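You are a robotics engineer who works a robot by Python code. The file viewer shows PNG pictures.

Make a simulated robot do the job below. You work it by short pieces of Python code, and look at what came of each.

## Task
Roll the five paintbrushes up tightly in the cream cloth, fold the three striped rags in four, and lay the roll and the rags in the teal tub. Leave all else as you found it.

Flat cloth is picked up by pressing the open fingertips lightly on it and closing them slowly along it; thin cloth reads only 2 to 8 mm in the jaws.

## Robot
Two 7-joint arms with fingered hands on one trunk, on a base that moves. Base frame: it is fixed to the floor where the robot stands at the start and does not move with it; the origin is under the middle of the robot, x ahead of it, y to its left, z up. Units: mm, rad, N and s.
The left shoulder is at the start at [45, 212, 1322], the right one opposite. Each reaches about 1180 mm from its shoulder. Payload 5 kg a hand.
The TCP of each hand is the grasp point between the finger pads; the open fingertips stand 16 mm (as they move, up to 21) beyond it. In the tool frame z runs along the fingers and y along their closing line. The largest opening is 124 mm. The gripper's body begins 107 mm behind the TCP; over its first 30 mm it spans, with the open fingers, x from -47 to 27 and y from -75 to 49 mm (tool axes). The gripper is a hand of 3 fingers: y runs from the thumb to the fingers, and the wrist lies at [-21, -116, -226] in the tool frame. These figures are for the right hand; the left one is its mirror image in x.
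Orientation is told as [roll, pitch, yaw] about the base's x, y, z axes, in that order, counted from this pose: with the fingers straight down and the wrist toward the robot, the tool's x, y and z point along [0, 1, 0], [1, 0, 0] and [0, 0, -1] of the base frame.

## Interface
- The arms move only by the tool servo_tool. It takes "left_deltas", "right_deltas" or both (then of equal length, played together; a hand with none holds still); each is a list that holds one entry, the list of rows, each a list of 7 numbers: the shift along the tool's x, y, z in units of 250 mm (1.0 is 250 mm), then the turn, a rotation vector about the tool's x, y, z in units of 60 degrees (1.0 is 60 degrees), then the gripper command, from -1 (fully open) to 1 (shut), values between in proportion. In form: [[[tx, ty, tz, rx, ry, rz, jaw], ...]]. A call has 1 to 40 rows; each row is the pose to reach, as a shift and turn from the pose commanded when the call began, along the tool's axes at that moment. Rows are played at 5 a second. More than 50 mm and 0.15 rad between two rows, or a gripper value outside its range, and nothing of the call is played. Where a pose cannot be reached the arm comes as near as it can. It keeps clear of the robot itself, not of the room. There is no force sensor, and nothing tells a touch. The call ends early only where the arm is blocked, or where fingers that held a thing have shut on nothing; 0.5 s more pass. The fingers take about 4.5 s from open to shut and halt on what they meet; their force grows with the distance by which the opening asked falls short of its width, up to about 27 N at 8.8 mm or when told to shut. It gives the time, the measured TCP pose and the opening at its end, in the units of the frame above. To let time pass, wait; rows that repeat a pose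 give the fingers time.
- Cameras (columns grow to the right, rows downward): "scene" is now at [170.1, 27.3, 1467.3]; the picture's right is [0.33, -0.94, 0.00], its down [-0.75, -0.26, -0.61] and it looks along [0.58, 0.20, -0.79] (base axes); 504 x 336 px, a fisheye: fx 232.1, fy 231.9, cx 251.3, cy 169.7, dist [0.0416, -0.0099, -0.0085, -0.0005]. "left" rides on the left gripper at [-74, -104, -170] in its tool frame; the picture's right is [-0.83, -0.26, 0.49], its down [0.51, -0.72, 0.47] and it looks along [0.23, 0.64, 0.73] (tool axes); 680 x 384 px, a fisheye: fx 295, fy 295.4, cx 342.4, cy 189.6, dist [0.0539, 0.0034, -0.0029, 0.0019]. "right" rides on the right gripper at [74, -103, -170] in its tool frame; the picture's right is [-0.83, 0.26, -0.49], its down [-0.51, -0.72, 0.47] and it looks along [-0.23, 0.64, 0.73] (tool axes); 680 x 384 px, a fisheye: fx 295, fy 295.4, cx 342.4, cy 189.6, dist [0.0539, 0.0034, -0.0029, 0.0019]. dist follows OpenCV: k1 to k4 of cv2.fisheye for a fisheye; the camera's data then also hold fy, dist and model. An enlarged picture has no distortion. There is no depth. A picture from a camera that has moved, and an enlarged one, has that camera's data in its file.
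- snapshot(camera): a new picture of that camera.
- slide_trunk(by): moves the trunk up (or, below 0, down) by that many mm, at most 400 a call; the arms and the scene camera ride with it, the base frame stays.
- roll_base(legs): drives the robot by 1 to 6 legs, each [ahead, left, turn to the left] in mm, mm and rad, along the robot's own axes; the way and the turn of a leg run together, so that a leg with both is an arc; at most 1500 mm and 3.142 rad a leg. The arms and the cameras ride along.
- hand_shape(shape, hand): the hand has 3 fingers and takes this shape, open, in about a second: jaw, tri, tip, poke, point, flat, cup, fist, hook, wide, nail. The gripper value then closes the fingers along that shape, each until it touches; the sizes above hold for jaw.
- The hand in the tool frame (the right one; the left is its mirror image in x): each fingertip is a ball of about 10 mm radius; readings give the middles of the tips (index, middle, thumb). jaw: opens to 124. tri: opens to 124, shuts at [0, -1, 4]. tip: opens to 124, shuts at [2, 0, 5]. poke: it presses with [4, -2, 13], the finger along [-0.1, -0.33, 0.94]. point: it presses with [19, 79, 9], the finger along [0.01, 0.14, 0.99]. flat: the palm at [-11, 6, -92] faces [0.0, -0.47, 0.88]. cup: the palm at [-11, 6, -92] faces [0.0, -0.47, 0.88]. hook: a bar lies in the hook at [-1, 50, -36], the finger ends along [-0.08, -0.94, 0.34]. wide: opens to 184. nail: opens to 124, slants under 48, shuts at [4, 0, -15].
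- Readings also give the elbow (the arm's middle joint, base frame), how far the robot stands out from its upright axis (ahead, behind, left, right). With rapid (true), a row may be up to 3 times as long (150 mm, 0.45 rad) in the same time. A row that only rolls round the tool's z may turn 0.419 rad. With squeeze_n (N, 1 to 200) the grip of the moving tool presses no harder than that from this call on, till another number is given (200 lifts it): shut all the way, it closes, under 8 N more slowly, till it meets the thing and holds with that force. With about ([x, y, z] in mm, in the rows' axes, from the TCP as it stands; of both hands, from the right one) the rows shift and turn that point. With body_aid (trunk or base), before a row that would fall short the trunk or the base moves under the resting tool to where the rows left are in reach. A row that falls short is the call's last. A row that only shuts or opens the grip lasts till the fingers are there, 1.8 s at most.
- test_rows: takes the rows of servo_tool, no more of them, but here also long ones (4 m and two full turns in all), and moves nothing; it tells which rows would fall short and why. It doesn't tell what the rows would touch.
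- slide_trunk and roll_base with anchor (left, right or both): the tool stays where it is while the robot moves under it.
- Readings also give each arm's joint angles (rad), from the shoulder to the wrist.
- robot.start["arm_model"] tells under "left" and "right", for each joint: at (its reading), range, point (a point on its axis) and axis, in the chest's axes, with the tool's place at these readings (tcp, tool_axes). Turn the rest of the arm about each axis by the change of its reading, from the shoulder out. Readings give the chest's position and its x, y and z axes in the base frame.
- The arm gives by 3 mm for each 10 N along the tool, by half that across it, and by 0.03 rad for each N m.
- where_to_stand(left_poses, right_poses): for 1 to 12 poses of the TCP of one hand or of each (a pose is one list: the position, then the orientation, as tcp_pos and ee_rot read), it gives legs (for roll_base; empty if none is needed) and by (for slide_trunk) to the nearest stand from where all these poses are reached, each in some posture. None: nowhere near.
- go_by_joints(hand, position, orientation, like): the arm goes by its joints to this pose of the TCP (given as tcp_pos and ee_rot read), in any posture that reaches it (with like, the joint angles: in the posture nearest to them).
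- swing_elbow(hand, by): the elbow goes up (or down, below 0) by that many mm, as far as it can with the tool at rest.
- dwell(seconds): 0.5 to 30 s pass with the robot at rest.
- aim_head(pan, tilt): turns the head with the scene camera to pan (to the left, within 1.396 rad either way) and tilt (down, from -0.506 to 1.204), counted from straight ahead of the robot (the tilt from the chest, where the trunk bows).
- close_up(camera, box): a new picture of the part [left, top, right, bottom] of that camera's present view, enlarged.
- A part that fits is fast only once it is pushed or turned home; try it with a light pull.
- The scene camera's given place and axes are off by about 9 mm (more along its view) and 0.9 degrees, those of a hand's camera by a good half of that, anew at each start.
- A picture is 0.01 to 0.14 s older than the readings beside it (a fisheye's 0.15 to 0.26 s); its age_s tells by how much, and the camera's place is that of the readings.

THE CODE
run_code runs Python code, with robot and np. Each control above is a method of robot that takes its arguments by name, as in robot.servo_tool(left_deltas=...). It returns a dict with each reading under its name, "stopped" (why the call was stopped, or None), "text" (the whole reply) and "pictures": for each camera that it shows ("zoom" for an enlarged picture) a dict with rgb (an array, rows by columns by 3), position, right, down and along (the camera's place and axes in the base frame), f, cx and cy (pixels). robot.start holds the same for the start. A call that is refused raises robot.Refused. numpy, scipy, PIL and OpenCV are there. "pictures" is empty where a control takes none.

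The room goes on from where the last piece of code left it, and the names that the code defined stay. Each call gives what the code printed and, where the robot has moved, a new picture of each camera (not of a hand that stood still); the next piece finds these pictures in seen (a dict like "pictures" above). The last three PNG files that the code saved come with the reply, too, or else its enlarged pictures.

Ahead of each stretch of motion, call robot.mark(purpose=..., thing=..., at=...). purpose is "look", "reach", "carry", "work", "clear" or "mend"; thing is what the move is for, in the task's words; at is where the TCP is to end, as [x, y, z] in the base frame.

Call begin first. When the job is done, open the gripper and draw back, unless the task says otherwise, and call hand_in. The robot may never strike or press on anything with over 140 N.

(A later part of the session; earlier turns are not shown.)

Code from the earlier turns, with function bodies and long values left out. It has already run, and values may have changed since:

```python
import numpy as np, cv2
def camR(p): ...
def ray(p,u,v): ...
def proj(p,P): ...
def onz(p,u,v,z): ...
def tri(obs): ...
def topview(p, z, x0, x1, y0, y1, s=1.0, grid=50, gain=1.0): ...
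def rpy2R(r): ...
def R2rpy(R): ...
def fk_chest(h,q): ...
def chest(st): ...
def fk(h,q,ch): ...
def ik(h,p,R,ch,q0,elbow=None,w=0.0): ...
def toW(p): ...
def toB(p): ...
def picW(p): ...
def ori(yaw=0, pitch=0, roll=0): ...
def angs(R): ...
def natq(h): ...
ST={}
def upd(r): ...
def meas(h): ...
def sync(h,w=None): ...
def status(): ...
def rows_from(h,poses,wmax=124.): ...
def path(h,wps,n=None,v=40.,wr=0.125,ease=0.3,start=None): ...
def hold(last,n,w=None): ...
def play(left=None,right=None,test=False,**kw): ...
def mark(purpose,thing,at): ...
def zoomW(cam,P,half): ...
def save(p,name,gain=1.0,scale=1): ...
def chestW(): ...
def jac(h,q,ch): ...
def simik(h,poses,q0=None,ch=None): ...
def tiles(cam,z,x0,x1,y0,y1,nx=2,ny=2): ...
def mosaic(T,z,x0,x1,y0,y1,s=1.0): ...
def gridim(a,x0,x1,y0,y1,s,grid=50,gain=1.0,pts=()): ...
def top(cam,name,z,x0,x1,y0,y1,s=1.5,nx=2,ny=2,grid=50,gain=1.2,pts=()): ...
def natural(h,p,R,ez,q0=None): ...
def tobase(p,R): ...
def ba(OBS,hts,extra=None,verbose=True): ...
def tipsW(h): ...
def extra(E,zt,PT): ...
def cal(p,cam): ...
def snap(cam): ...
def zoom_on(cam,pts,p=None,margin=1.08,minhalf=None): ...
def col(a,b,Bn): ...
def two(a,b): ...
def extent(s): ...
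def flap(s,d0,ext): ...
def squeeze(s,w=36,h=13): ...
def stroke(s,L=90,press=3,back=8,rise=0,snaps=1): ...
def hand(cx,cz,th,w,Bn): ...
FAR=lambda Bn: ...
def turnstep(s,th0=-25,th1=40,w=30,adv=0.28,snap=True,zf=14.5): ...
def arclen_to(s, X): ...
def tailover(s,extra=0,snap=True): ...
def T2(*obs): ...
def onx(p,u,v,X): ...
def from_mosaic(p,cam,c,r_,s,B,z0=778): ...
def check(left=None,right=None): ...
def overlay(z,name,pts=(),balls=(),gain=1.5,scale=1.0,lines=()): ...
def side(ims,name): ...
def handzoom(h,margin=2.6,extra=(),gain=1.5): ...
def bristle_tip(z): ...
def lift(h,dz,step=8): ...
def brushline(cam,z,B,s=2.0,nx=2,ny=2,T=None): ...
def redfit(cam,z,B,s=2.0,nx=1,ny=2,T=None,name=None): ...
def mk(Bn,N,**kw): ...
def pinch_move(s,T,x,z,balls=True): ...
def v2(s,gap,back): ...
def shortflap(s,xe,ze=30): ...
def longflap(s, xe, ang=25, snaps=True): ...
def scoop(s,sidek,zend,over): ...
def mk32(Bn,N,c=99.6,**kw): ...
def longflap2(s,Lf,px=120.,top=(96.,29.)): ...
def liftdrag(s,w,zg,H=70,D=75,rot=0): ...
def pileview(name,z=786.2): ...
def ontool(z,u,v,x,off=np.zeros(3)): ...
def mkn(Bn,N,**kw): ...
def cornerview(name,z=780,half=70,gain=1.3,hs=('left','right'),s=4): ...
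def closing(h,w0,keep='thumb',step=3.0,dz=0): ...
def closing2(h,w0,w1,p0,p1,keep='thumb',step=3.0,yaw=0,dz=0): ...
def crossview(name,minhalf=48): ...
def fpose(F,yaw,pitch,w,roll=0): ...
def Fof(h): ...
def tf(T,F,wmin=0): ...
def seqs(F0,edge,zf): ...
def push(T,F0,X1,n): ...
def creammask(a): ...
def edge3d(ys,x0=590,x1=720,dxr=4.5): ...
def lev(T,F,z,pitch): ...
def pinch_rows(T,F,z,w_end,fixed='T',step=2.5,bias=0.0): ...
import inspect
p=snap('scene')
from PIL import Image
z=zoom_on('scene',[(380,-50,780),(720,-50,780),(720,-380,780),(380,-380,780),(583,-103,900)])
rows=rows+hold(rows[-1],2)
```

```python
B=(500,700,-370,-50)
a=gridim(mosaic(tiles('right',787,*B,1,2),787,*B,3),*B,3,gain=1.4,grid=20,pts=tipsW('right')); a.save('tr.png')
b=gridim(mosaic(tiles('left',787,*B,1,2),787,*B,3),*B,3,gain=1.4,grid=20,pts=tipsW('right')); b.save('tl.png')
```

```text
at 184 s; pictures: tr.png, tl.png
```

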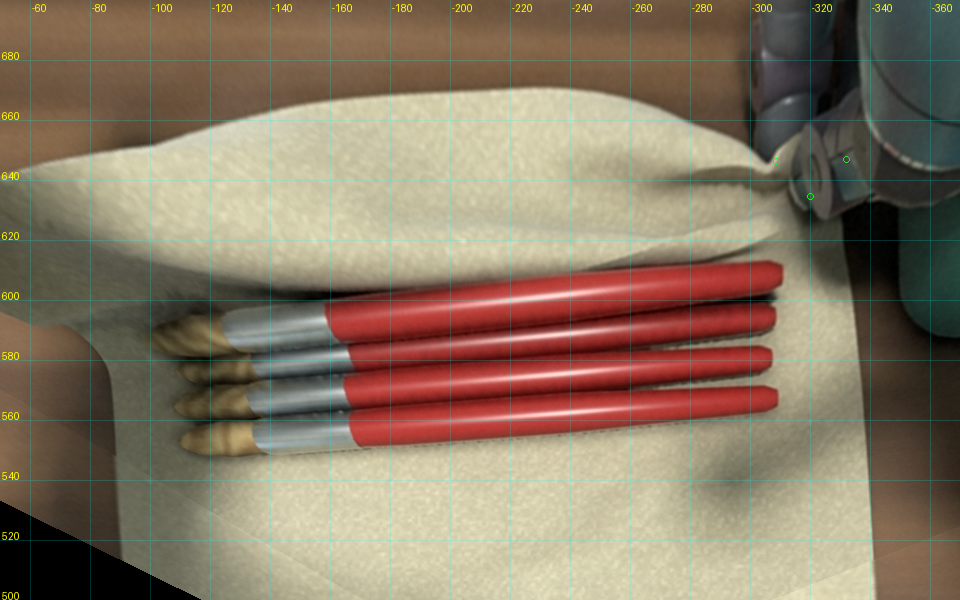

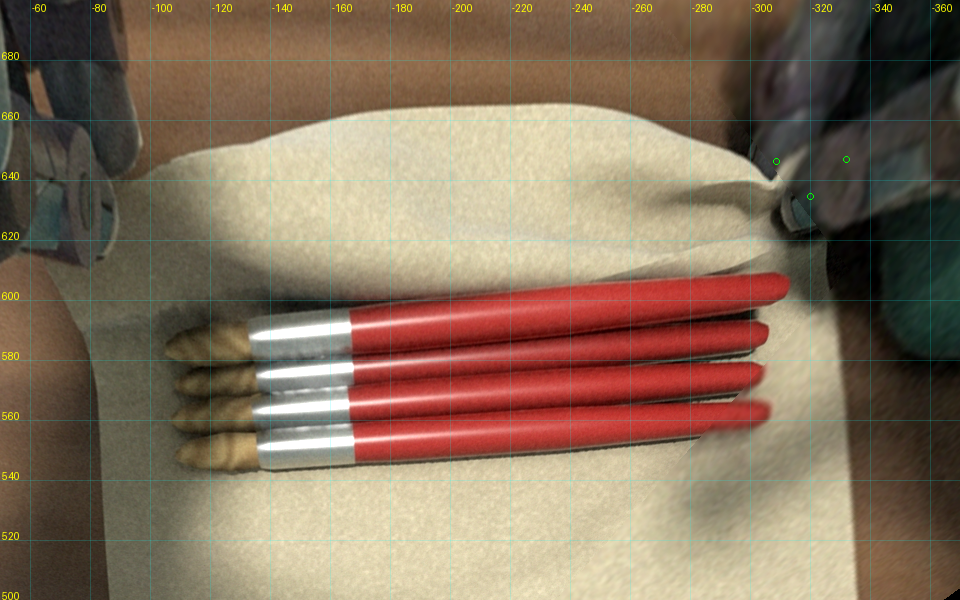

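```python
def tipp(P,yaw,pitch,w=0,roll=0):
    """pose with the middle between the tips at P"""
    R=ori(yaw,pitch,roll); return [np.asarray(P,float)-R@np.array([0,0,4.5]),R,w]
pr=path('right',[tipp((634,-318,803),10,-7),tipp((622,-319,815),6,-12),tipp((604,-320,821),3,-18),tipp((586,-320,821),0,-24)],n=14)
pl=path('left',[tipp((578,-102,848),0,-14),tipp((566,-101,841),0,-19),tipp((555,-100,829),0,-24)],n=14)
check(pl,pr)
for a,b in zip(pl,pr): print(a[0].round(),b[0].round(),np.round(angs(b[1])))
```

```text
left rows 14 err 0.1 0.0 elbow min [303. 344. 948.] max [331. 359. 964.] end [303. 359. 948.] margin [2.0, 0.76, 1.21, 0.49, 2.46, 0.38, 1.61]
right rows 14 err 0.3 0.0 elbow min [ -39. -498.  914.] max [  89. -445.  955.] end [ -39. -445.  914.] margin [1.28, 0.95, 2.29, 0.42, 2.28, 0.97, 2.61]
[ 582. -103.  853.] [ 637. -318.  798.] [11. -5. -0.]
[ 580. -102.  853.] [ 635. -318.  804.] [11. -6. -0.]
[ 577. -102.  852.] [ 632. -318.  810.] [10. -8. -0.]
[ 574. -102.  852.] [ 629. -318.  814.] [ 8. -9. -0.]
[ 572. -102.  850.] [ 625. -319.  817.] [  7. -11.  -0.]
[ 569. -101.  849.] [ 621. -319.  820.] [  6. -12.  -0.]
[ 567. -101.  847.] [ 616. -319.  822.] [  5. -14.  -0.]
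[ 564. -101.  845.] [ 610. -320.  824.] [  4. -16.  -0.]
[ 562. -101.  843.] [ 605. -320.  825.] [  3. -17.  -0.]
[ 560. -101.  841.] [ 599. -320.  825.] [  2. -19.  -0.]
[ 557. -100.  838.] [ 594. -320.  825.] [  2. -21.  -0.]
[ 555. -100.  836.] [ 589. -320.  825.] [  1. -22.  -0.]
[ 554. -100.  834.] [ 586. -320.  825.] [  0. -23.  -0.]
[ 553. -100.  833.] [ 584. -320.  825.] [ -0. -24.   0.]
at 184 s; pictures: none, as the robot has not moved
```

```python
import os,glob
print(sorted([(os.path.getmtime(f),f) for f in glob.glob('*.png')])[:40])
p0=robot.start['pictures']['scene']
Image.fromarray(p0['rgb']).resize((1008,672)).save('s0.png')
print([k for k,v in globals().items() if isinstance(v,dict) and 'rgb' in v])
print(robot.start['text'][:3000])
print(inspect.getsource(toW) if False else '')
print({k:ST[k] for k in ST if k not in('text','pictures')})
```

```text
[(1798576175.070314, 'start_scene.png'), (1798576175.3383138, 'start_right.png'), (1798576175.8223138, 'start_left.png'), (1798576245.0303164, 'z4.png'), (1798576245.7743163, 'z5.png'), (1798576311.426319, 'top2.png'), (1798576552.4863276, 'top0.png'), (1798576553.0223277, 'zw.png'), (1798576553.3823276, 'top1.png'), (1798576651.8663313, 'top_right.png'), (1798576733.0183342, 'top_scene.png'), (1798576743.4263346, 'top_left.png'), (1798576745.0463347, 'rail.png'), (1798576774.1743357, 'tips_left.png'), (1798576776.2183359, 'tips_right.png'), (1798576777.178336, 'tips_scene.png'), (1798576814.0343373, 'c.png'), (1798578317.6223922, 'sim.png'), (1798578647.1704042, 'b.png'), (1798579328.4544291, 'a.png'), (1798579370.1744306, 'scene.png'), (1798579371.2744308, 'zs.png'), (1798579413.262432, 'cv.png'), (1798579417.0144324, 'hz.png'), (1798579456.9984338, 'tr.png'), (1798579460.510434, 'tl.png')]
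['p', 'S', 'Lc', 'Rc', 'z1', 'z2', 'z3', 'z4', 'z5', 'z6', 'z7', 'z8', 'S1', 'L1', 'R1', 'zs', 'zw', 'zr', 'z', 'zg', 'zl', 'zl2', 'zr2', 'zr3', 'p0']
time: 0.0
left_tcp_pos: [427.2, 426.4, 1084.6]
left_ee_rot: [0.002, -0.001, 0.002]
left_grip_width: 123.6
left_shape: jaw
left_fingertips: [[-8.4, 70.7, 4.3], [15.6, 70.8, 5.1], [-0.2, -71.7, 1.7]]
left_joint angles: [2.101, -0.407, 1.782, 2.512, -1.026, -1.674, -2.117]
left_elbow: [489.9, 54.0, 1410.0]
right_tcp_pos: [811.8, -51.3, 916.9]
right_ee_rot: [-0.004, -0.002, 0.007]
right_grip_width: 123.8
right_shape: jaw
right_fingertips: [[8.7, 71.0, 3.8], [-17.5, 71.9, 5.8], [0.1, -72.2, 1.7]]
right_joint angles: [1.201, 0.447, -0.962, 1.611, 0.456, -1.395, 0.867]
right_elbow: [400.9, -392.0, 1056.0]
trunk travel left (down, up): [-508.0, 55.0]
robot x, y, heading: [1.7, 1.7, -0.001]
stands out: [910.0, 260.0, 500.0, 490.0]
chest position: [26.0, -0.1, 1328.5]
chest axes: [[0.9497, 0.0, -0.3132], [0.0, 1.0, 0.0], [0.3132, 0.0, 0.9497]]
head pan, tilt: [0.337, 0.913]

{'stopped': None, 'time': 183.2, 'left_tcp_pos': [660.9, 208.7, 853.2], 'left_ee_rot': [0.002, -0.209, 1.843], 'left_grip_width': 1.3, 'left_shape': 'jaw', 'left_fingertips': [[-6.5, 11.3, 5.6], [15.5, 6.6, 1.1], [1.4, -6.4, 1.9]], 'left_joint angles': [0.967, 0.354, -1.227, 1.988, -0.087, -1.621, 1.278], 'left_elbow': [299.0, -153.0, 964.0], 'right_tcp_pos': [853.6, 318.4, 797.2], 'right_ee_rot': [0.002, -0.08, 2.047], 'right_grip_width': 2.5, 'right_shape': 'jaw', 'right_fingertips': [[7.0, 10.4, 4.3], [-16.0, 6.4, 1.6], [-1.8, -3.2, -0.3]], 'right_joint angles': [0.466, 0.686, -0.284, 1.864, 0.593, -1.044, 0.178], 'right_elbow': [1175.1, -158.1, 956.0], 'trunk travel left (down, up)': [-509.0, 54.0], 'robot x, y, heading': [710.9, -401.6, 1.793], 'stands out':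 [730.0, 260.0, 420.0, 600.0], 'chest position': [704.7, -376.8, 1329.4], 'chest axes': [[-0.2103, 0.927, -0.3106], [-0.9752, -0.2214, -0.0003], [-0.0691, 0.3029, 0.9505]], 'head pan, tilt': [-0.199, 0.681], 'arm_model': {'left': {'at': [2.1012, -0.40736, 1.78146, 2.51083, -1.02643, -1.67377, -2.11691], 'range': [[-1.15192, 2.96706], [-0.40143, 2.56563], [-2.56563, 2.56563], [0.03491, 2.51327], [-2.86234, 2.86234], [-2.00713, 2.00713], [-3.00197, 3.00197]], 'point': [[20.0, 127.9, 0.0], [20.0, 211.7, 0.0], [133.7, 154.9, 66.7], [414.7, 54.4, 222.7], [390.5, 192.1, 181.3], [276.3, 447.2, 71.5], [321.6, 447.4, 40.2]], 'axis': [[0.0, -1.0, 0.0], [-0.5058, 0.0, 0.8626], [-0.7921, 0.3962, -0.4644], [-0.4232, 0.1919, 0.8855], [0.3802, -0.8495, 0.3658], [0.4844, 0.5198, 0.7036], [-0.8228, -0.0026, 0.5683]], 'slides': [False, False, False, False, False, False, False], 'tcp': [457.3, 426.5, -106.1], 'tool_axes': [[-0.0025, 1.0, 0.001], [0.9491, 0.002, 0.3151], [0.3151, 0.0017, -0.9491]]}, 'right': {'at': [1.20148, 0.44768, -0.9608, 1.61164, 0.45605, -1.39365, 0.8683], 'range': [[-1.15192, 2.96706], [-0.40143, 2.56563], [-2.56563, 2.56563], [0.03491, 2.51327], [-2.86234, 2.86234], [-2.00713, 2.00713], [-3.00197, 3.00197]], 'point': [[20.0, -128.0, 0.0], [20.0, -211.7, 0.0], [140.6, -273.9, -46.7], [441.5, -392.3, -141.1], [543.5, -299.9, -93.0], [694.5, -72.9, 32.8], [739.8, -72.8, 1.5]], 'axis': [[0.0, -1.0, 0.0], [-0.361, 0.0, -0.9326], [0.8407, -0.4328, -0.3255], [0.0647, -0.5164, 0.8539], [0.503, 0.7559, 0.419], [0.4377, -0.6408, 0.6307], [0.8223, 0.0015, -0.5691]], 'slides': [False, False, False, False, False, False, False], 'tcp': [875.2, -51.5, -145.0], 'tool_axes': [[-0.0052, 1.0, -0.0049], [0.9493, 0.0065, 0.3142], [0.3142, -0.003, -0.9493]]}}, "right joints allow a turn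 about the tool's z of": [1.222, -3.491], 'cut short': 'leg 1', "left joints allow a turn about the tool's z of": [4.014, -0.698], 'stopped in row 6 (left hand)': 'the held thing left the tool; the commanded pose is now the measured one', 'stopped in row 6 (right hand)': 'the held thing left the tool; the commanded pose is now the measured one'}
at 184 s; pictures: s0.png
```

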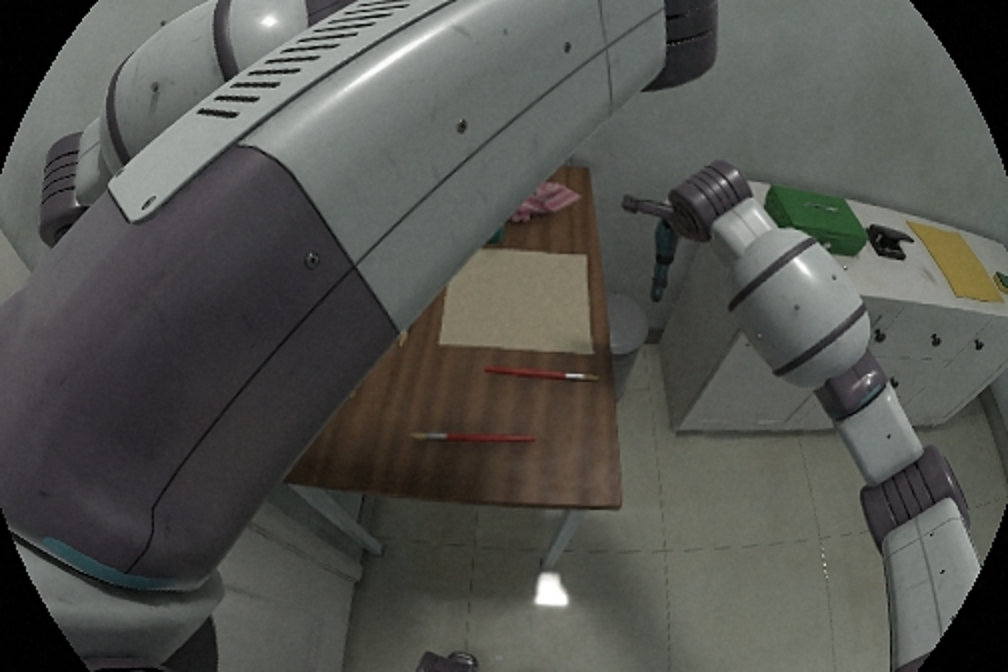

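```python
p0W=picW(robot.start['pictures']['scene'])
print(p0W['position'])
def ony(p,u,v,Y):
    d=ray(p,u,v); o=p['position']; return o+d*(Y-o[1])/d[1]
for nm,uv in dict(floorfront=(677,431),floorback=(660,343),floor2=(905,433)).items(): print(nm,onz(p0W,uv[0]/2,uv[1]/2,0).round())
for nm,uv in dict(topback=(752,182),topback2=(1000,242)).items(): print(nm,ony(p0W,uv[0]/2,uv[1]/2,-690).round())
for zt in (750,800,850):
    print(zt,[onz(p0W,u/2,v/2,zt).round() for u,v in [(865,296),(1000,315),(768,210),(850,256),(866,243)]],[onz(p0W,u/2,v/2,zt+70).round() for u,v in [(770,187),(845,199),(865,232)]])
```

```text
[ 540.6  418.8 1467.3]
floorfront [ -46. -334.    0.]
floorback [ -33. -737.    0.]
floor2 [-1192.  -307.     0.]
topback [-100. -690.  824.]
topback2 [-1371.  -690.   830.]
750 [array([-374., -342.,  750.]), array([-1105.,  -349.,   750.]), array([-174., -668.,  750.]), array([-403., -503.,  750.]), array([-515., -581.,  750.])] [array([-160., -685.,  820.]), array([-451., -699.,  820.]), array([-439., -537.,  820.])]
800 [array([-310., -289.,  800.]), array([-990., -295.,  800.]), array([-125., -592.,  800.]), array([-337., -439.,  800.]), array([-441., -512.,  800.])] [array([-106., -599.,  870.]), array([-374., -613.,  870.]), array([-364., -463.,  870.])]
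850 [array([-246., -236.,  850.]), array([-875., -242.,  850.]), array([ -75., -516.,  850.]), array([-271., -374.,  850.]), array([-368., -442.,  850.])] [array([ -51., -514.,  920.]), array([-298., -526.,  920.]), array([-288., -389.,  920.])]
at 184 s; pictures: none, as the robot has not moved
```

```python
for yw,pt in [(8,-16),(12,-16),(12,-12),(5,-10),(15,-20)]:
    pr=path('right',[tipp((634,-318,803),11.5,-6),tipp((622,-319,815),(11.5*2+yw)/3,-6+(pt+6)/3),tipp((604,-320,821),(11.5+2*yw)/3,-6+(pt+6)*2/3),tipp((586,-320,821),yw,pt)],n=14)
    print(yw,pt); check(None,pr)
```

```text
8 -16
right rows 14 err 0.2 0.0 elbow min [  -2. -505.  948.] max [  91. -499.  957.] end [  -2. -499.  948.] margin [1.36, 1.09, 2.28, 0.45, 2.27, 0.97, 2.72]
12 -16
right rows 14 err 0.1 0.0 elbow min [   1. -514.  955.] max [  91. -499.  961.] end [   1. -514.  961.] margin [1.37, 1.09, 2.28, 0.46, 2.27, 0.97, 2.79]
12 -12
right rows 14 err 0.1 0.0 elbow min [  18. -518.  955.] max [  91. -498.  965.] end [  18. -518.  965.] margin [1.42, 1.09, 2.28, 0.47, 2.27, 0.97, 2.78]
5 -10
right rows 14 err 0.1 0.0 elbow min [  23. -503.  948.] max [  91. -498.  957.] end [  23. -498.  948.] margin [1.43, 1.08, 2.28, 0.45, 2.27, 0.96, 2.66]
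15 -20
right rows 14 err 0.2 0.0 elbow min [ -11. -521.  955.] max [  90. -499.  968.] end [ -11. -521.  968.] margin [1.33, 1.09, 2.28, 0.48, 2.27, 0.97, 2.81]
at 184 s; pictures: none, as the robot has not moved
```

```python
pr=path('right',[tipp((634,-318,803),11.5,-6),tipp((622,-319,815),11,-9),tipp((604,-320,821),10.5,-13),tipp((586,-320,821),10,-16)],n=14)
pl=path('left',[tipp((578,-102,848),0,-14),tipp((566,-101,841),0,-19),tipp((555,-100,829),0,-24)],n=14)
mark('work','far flap of the cream cloth, over the paintbrushes',pr[-1][0])
r=play(left=pl,right=pr)
status()
crossview('cv.png',minhalf=70)
B=(500,700,-370,-50)
a=gridim(mosaic(tiles('right',790,*B,1,2),790,*B,3),*B,3,gain=1.4,grid=20,pts=tipsW('right')); a.save('tr.png')
b=gridim(mosaic(tiles('left',790,*B,1,2),790,*B,3),*B,3,gain=1.4,grid=20,pts=tipsW('left')); b.save('tl.png')
```

```text
left W [ 554.2 -100.   832.9] ypr [ -0.3 -23.8   0.2] w 1.3 | cmd-meas [-1.1 -0.   0.2] [-0.2 -0.2  0.2] elbow [302. 359. 947.] q [0.9, 0.39, -1.35, 2.02, -0.39, -1.58, 1.38]
right W [ 584.9 -319.8  824.8] ypr [ 10.1 -15.7   0.1] w 1.1 | cmd-meas [-0.2 -0.4  0.5] [-0.1 -0.3 -0.1] elbow [   1. -508.  956.] q [0.22, 0.71, -0.14, 2.06, 0.49, -0.86, 0.25]
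t 187.0 stopped None trunk [-509.0, 54.0]
at 187 s; pictures: scene, right, left, cv.png, tr.png, tl.png
```

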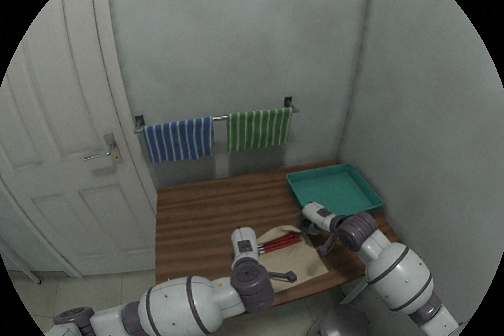

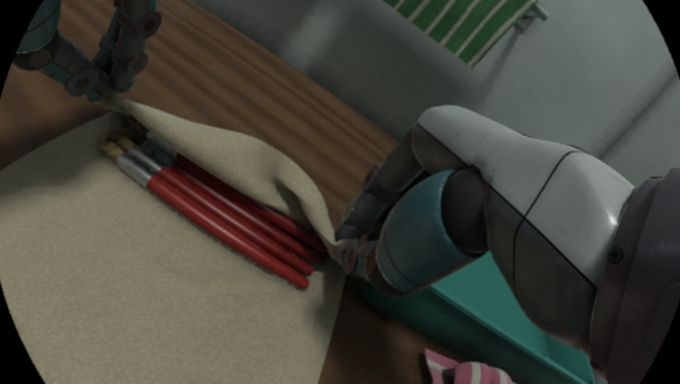

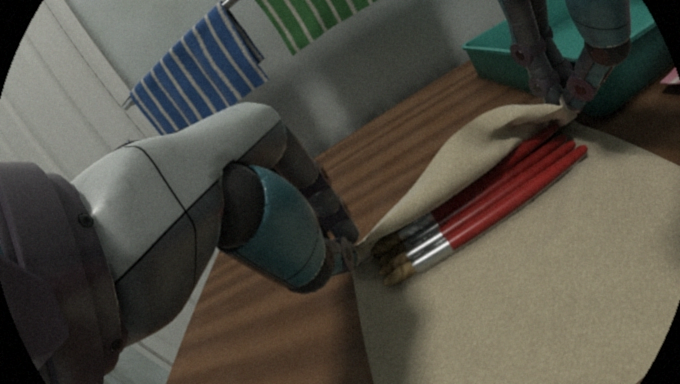

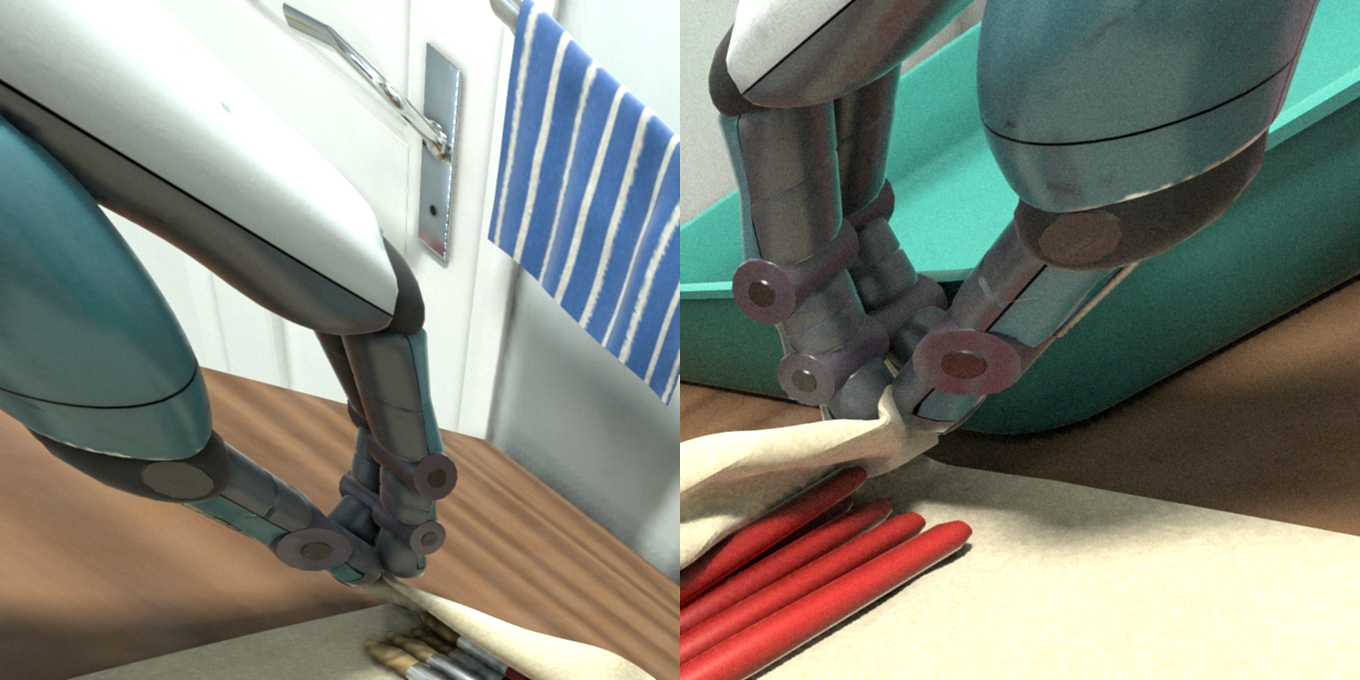

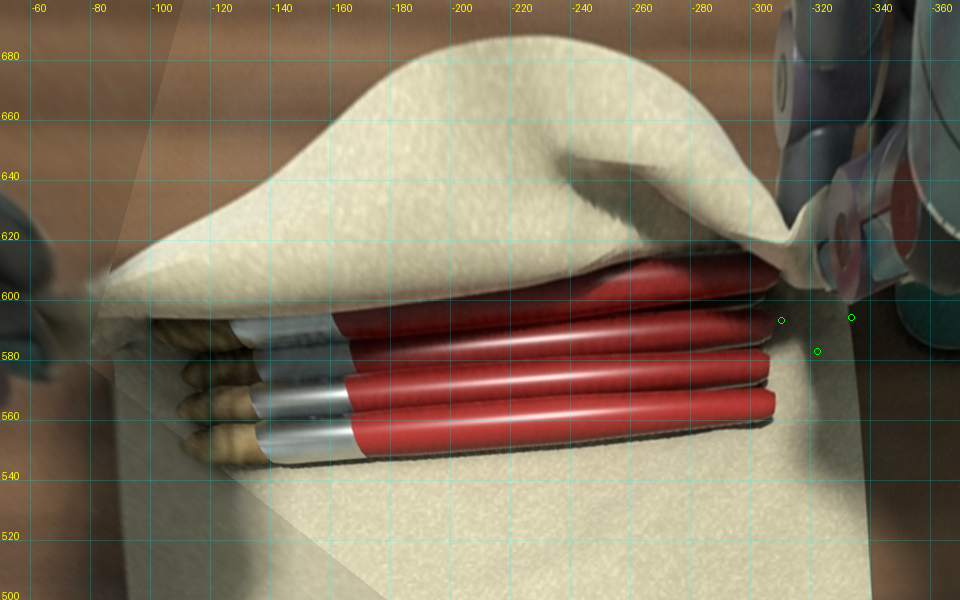

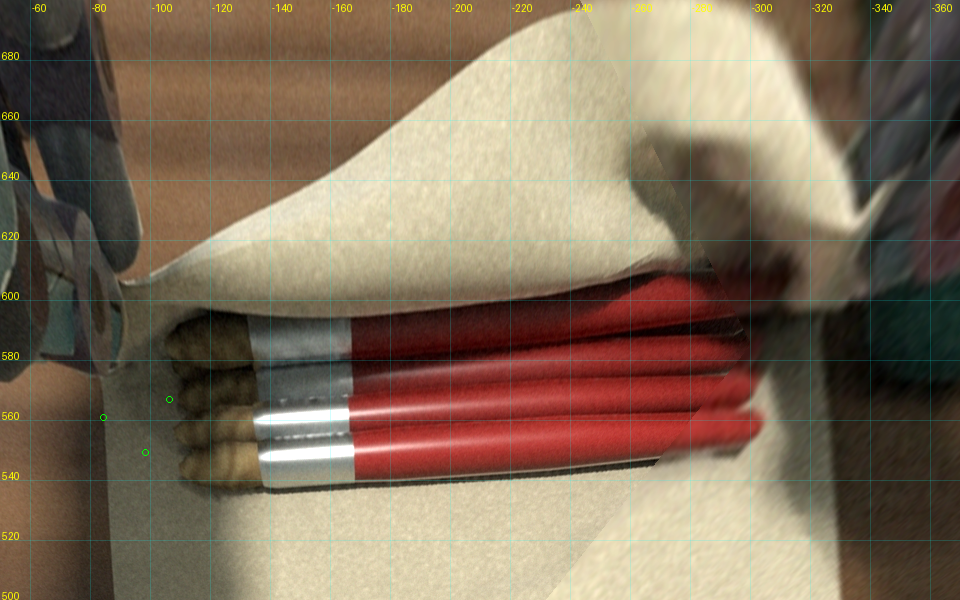

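```python
L=snap('left');Rr=snap('right')
print(L['position'],Rr['position'])
pts=[(545,-95,790),(680,-95,830),(680,-330,830),(560,-330,790)]
zl=zoom_on('left',pts); zr=zoom_on('right',pts); zs=zoom_on('scene',pts)
overlay(zl,'a.png',gain=1.6,scale=1.5); overlay(zr,'b.png',gain=1.6,scale=1.5); overlay(zs,'c.png',gain=1.6,scale=2)
```

```text
[ 387.1 -171.2  948.3] [ 429.1 -269.9  960. ]
at 187 s; pictures: a.png, b.png, c.png
```

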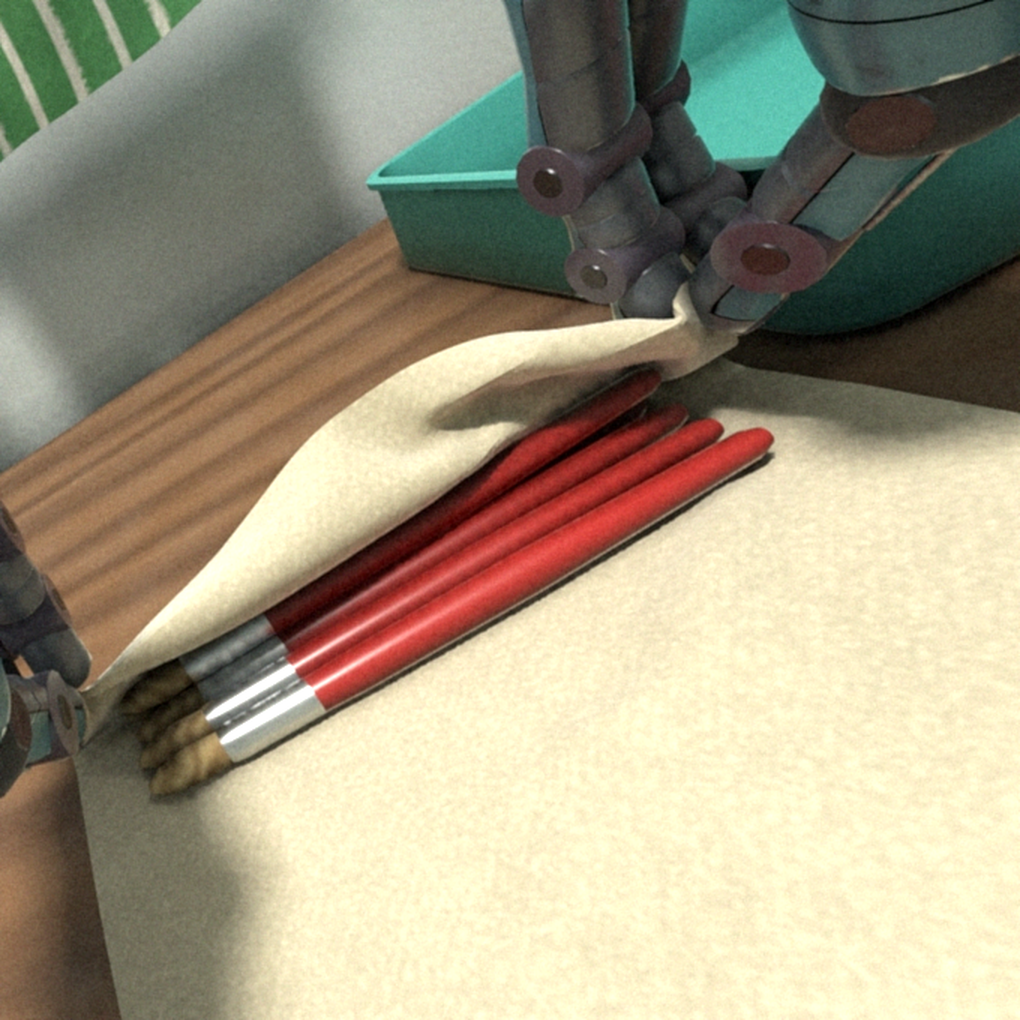

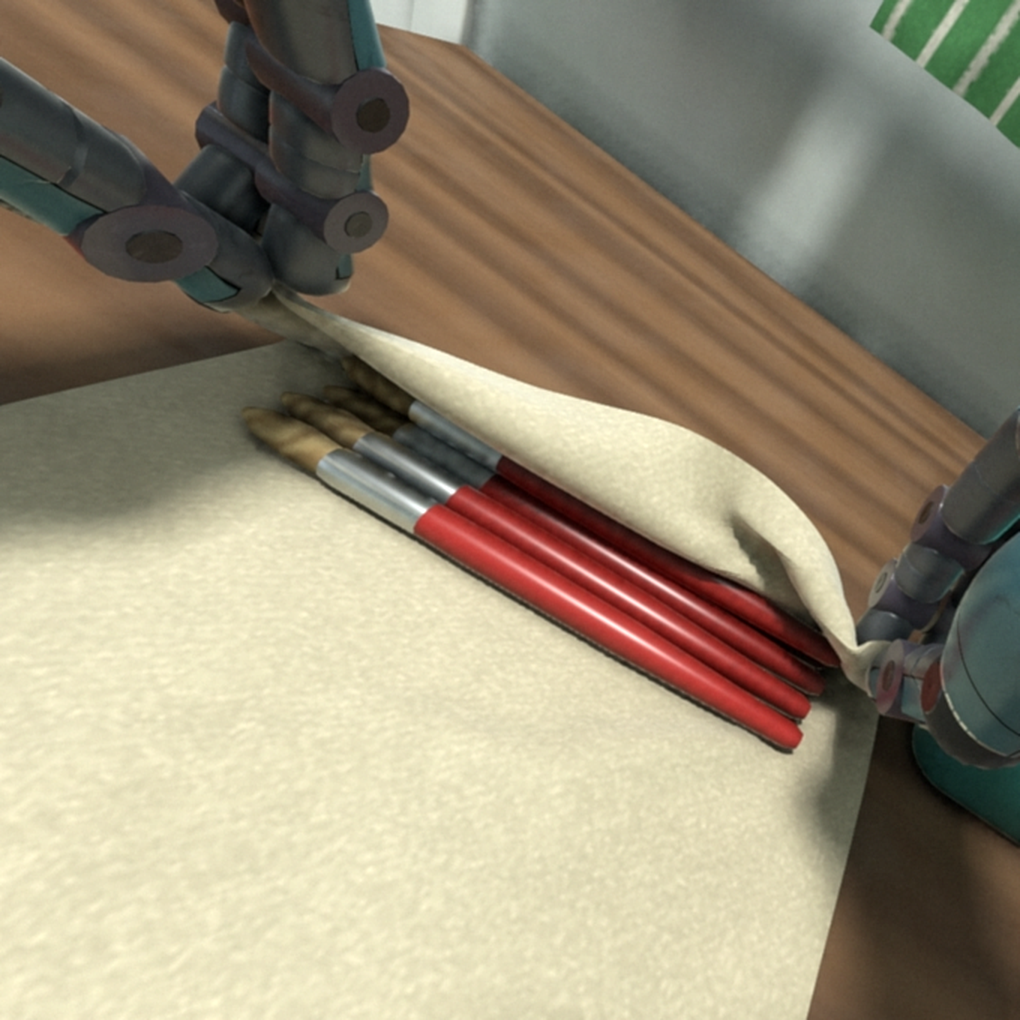

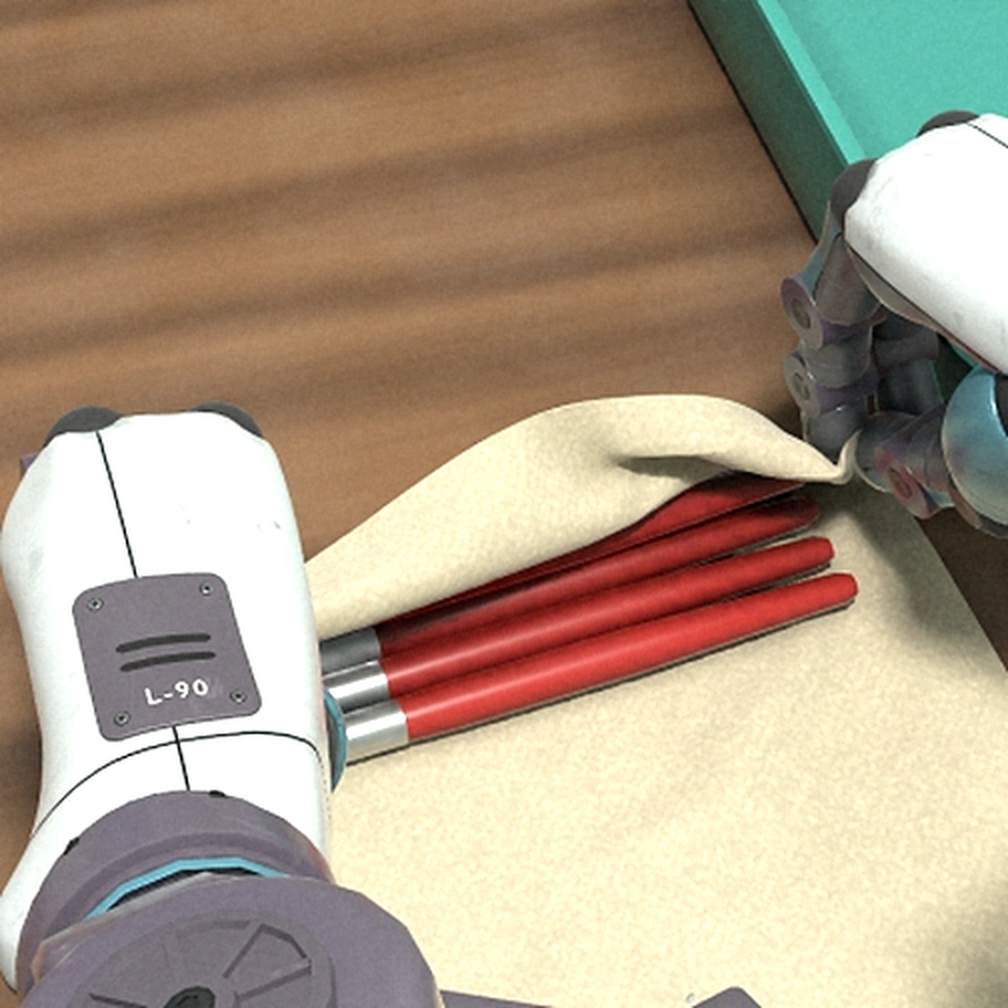

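```python
es=[(310,560),(380,505),(450,457),(520,420),(590,399),(660,395),(720,402),(780,430),(825,462),(845,455)]
el=[(95,690),(150,620),(210,565),(260,505),(310,435),(380,385),(450,350),(520,333),(600,322),(670,318)]
er=[(280,290),(350,322),(430,350),(510,380),(590,403),(670,424),(740,465),(800,510),(835,575),(855,645)]
def raydist(p1,uv1,p2,uv2):
    d1=ray(p1,*uv1);d2=ray(p2,*uv2);o1=p1['position'];o2=p2['position']
    A=np.stack([d1,-d2],1);t=np.linalg.lstsq(A,o2-o1,rcond=None)[0];a=o1+t[0]*d1;b=o2+t[1]*d2;return np.linalg.norm(a-b),(a+b)/2
def dens(e,s,n=200):
    e=np.array(e)/s; t=np.linspace(0,len(e)-1,n); return np.stack([np.interp(t,range(len(e)),e[:,k]) for k in (0,1)],1)
zs2=dict(zs); zs2['position']=zs['position']+[7,0,0]
P=[]
for uv in np.array(er)/1.5:
    best=[]
    for zz in np.arange(785,850,1.):
        Q=onz(zr,uv[0],uv[1],zz); q=proj(zs2,Q); best.append((np.min(np.linalg.norm(dens(es,2)-q,axis=1)),Q))
    b=min(best,key=lambda k:k[0]); P.append(b[1]); print(round(b[0],1),b[1].round())
print(tipsW('left').round(),tipsW('right').round())
```

```text
60.9 [ 542. -133.  847.]
44.7 [ 556. -137.  838.]
19.7 [ 576. -143.  828.]
1.0 [ 595. -156.  821.]
0.8 [ 605. -180.  826.]
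1.0 [ 609. -206.  836.]
0.7 [ 614. -234.  836.]
0.3 [ 606. -261.  841.]
0.4 [ 595. -284.  835.]
0.2 [ 590. -305.  819.]
[[ 567. -107.  832.]
 [ 561.  -84.  835.]
 [ 549.  -99.  829.]] [[ 593. -311.  823.]
 [ 594. -334.  824.]
 [ 583. -323.  822.]]
at 187 s; pictures: none, as the robot has not moved
```

```python
pl=path('left',[tipp((551,-88,826),0,-25),tipp((547,-82,822),0,-26)],n=7)
pr=path('right',[tipp((574,-322,820),10,-16)],n=7)
check(pl,pr)
mark('work','far flap of the cream cloth, over the paintbrushes',pr[-1][0])
r=play(left=pl,right=pr)
status()
def three(pts,gain=1.5):
    zl=zoom_on('left',pts); zr=zoom_on('right',pts); zs=zoom_on('scene',pts)
    overlay(zl,'a.png',gain=gain,scale=1.4); overlay(zr,'b.png',gain=gain,scale=1.4); overlay(zs,'c.png',gain=gain*0.85,scale=1.8)
    return zl,zr,zs
zl,zr,zs=three([(535,-85,790),(640,-85,830),(640,-330,830),(545,-330,790)])
```

```text
left rows 7 err 0.0 0.0 elbow min [290. 361. 947.] max [301. 378. 947.] end [290. 378. 947.] margin [2.03, 0.79, 1.19, 0.47, 2.41, 0.42, 1.58]
right rows 7 err 0.0 0.0 elbow min [ -13. -510.  955.] max [  -1. -507.  958.] end [ -13. -510.  958.] margin [1.33, 1.11, 2.43, 0.43, 2.37, 1.15, 2.75]
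left W [545.7 -82.2 825.8] ypr [ -0.1 -26.    0. ] w 1.3 | cmd-meas [-0.7  0.2  0.2] [0.  0.  0.1] elbow [292. 378. 947.] q [0.88, 0.43, -1.38, 2.05, -0.45, -1.57, 1.42]
right W [ 573.1 -322.6  823.8] ypr [ 10.1 -15.7   0.1] w 1.1 | cmd-meas [-0.3  0.4  0.5] [-0.1 -0.3 -0.1] elbow [ -11. -511.  959.] q [0.18, 0.72, -0.12, 2.08, 0.5, -0.85, 0.25]
t 189.1 stopped None trunk [-509.0, 54.0]
at 189 s; pictures: scene, right, left, a.png, b.png, c.png
```

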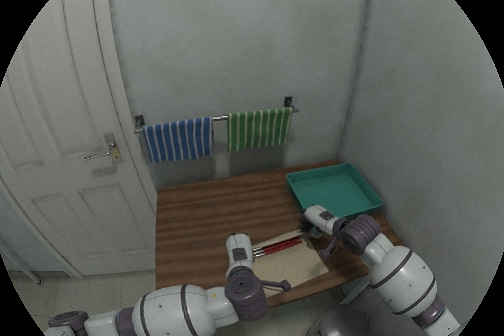

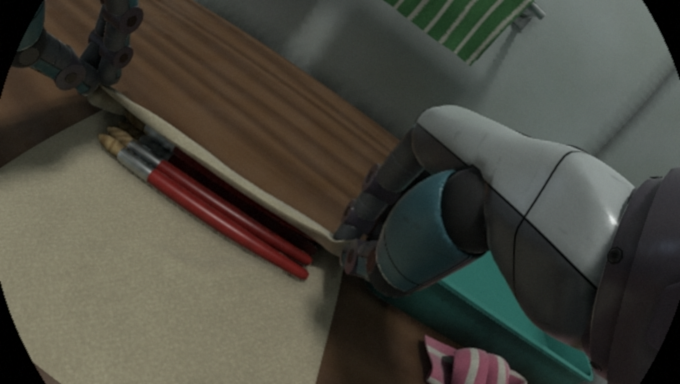

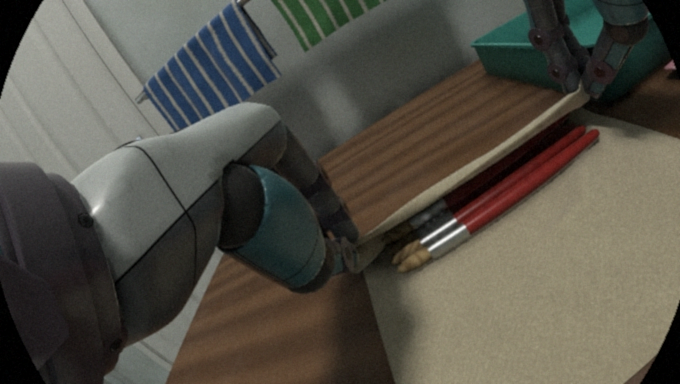

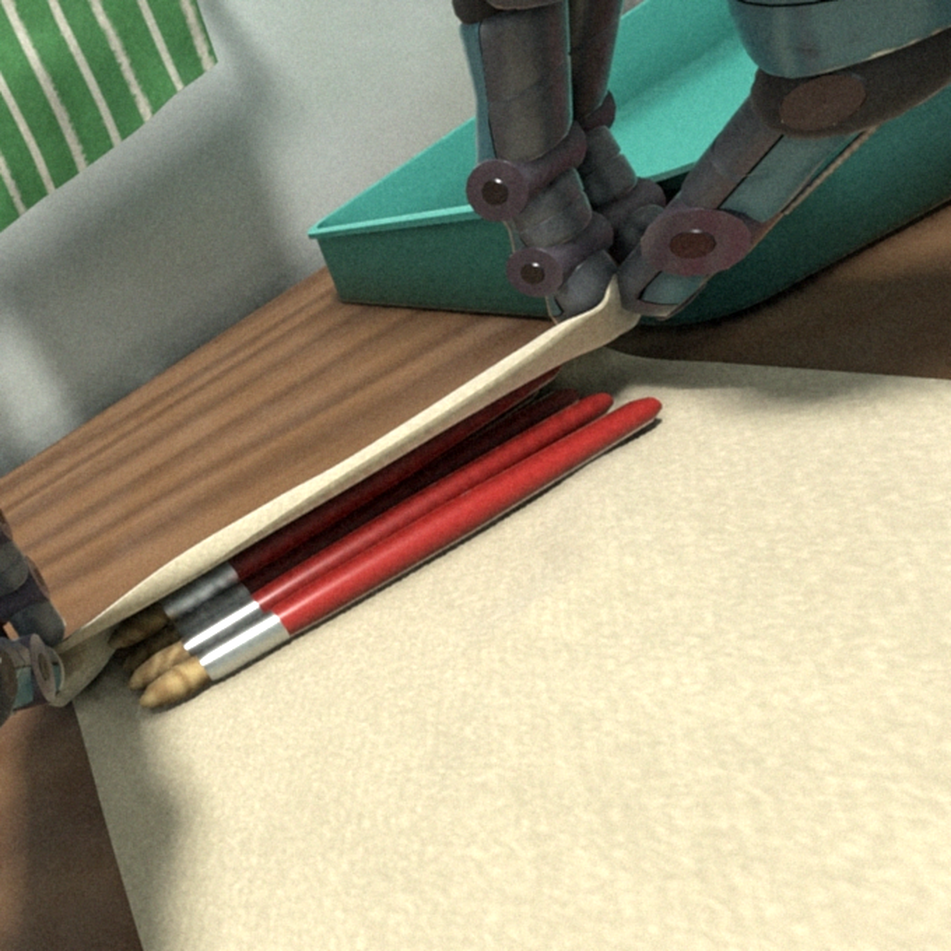

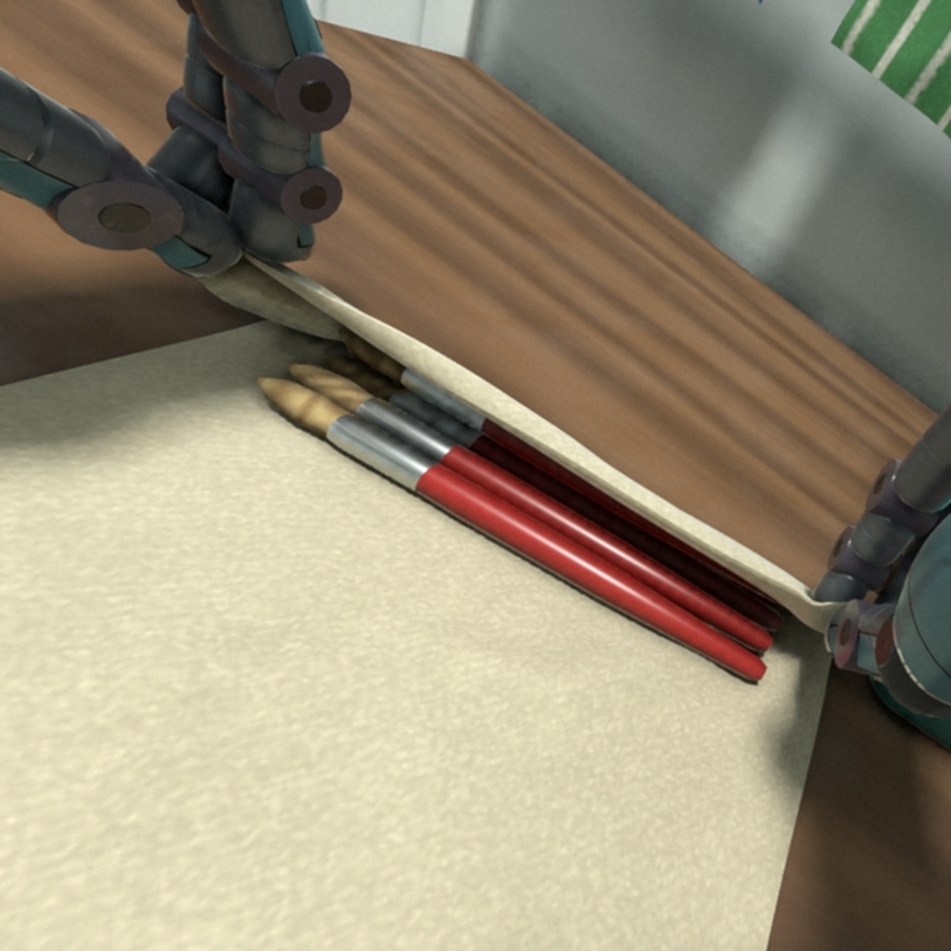

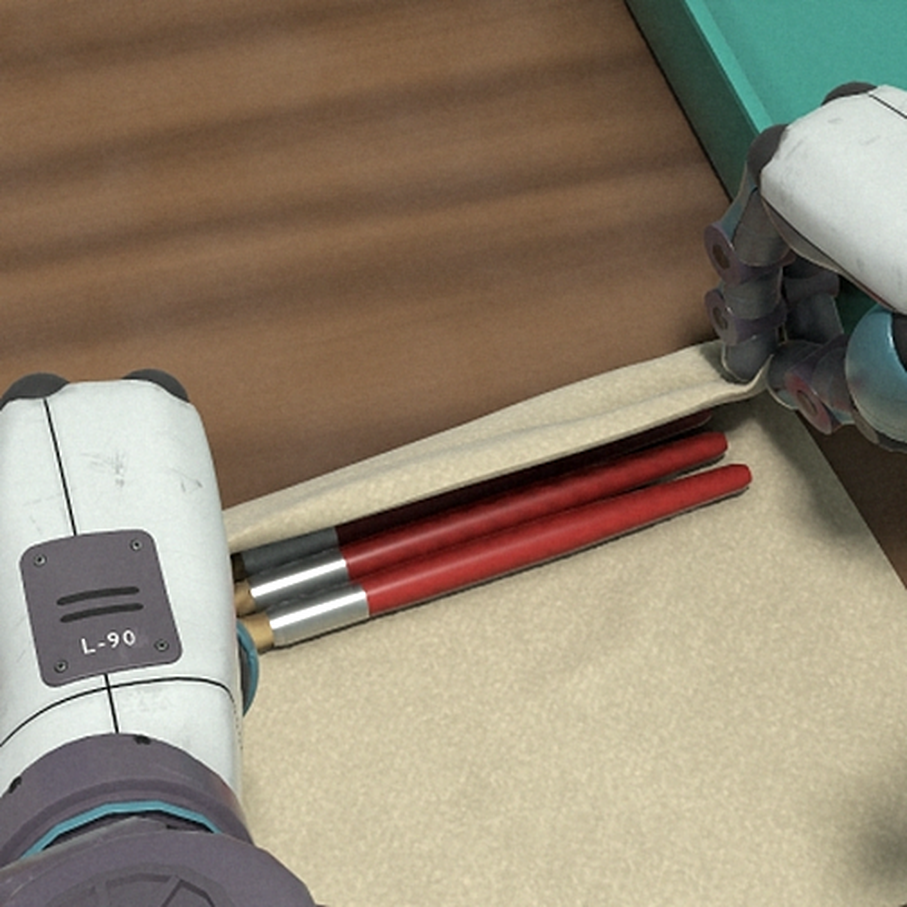

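```python
B=(490,650,-370,-50)
a=gridim(mosaic(tiles('right',787,*B,1,2),787,*B,3),*B,3,gain=1.6,grid=20,pts=tipsW('right'))
b=gridim(mosaic(tiles('left',787,*B,1,2),787,*B,3),*B,3,gain=1.6,grid=20,pts=tipsW('left'))
c=gridim(mosaic(tiles('scene',805,*B,1,2),805,*B,3),*B,3,gain=1.3,grid=20,pts=tipsW('left'))
def stack(ims,name):
    W=max(i.width for i in ims); H=sum(i.height for i in ims); o=Image.new('RGB',(W,H)); y=0
    for i in ims: o.paste(i,(0,y)); y+=i.height
    o.save(name)
stack([a,b,c],'tr.png')
side([overlay(zoom_on('right',[(570,-100,800)],minhalf=45),None,gain=2.2),overlay(zoom_on('left',[(585,-305,800)],minhalf=45),None,gain=2.0)],'cv.png')
```

```text
at 189 s; pictures: tr.png, cv.png
```

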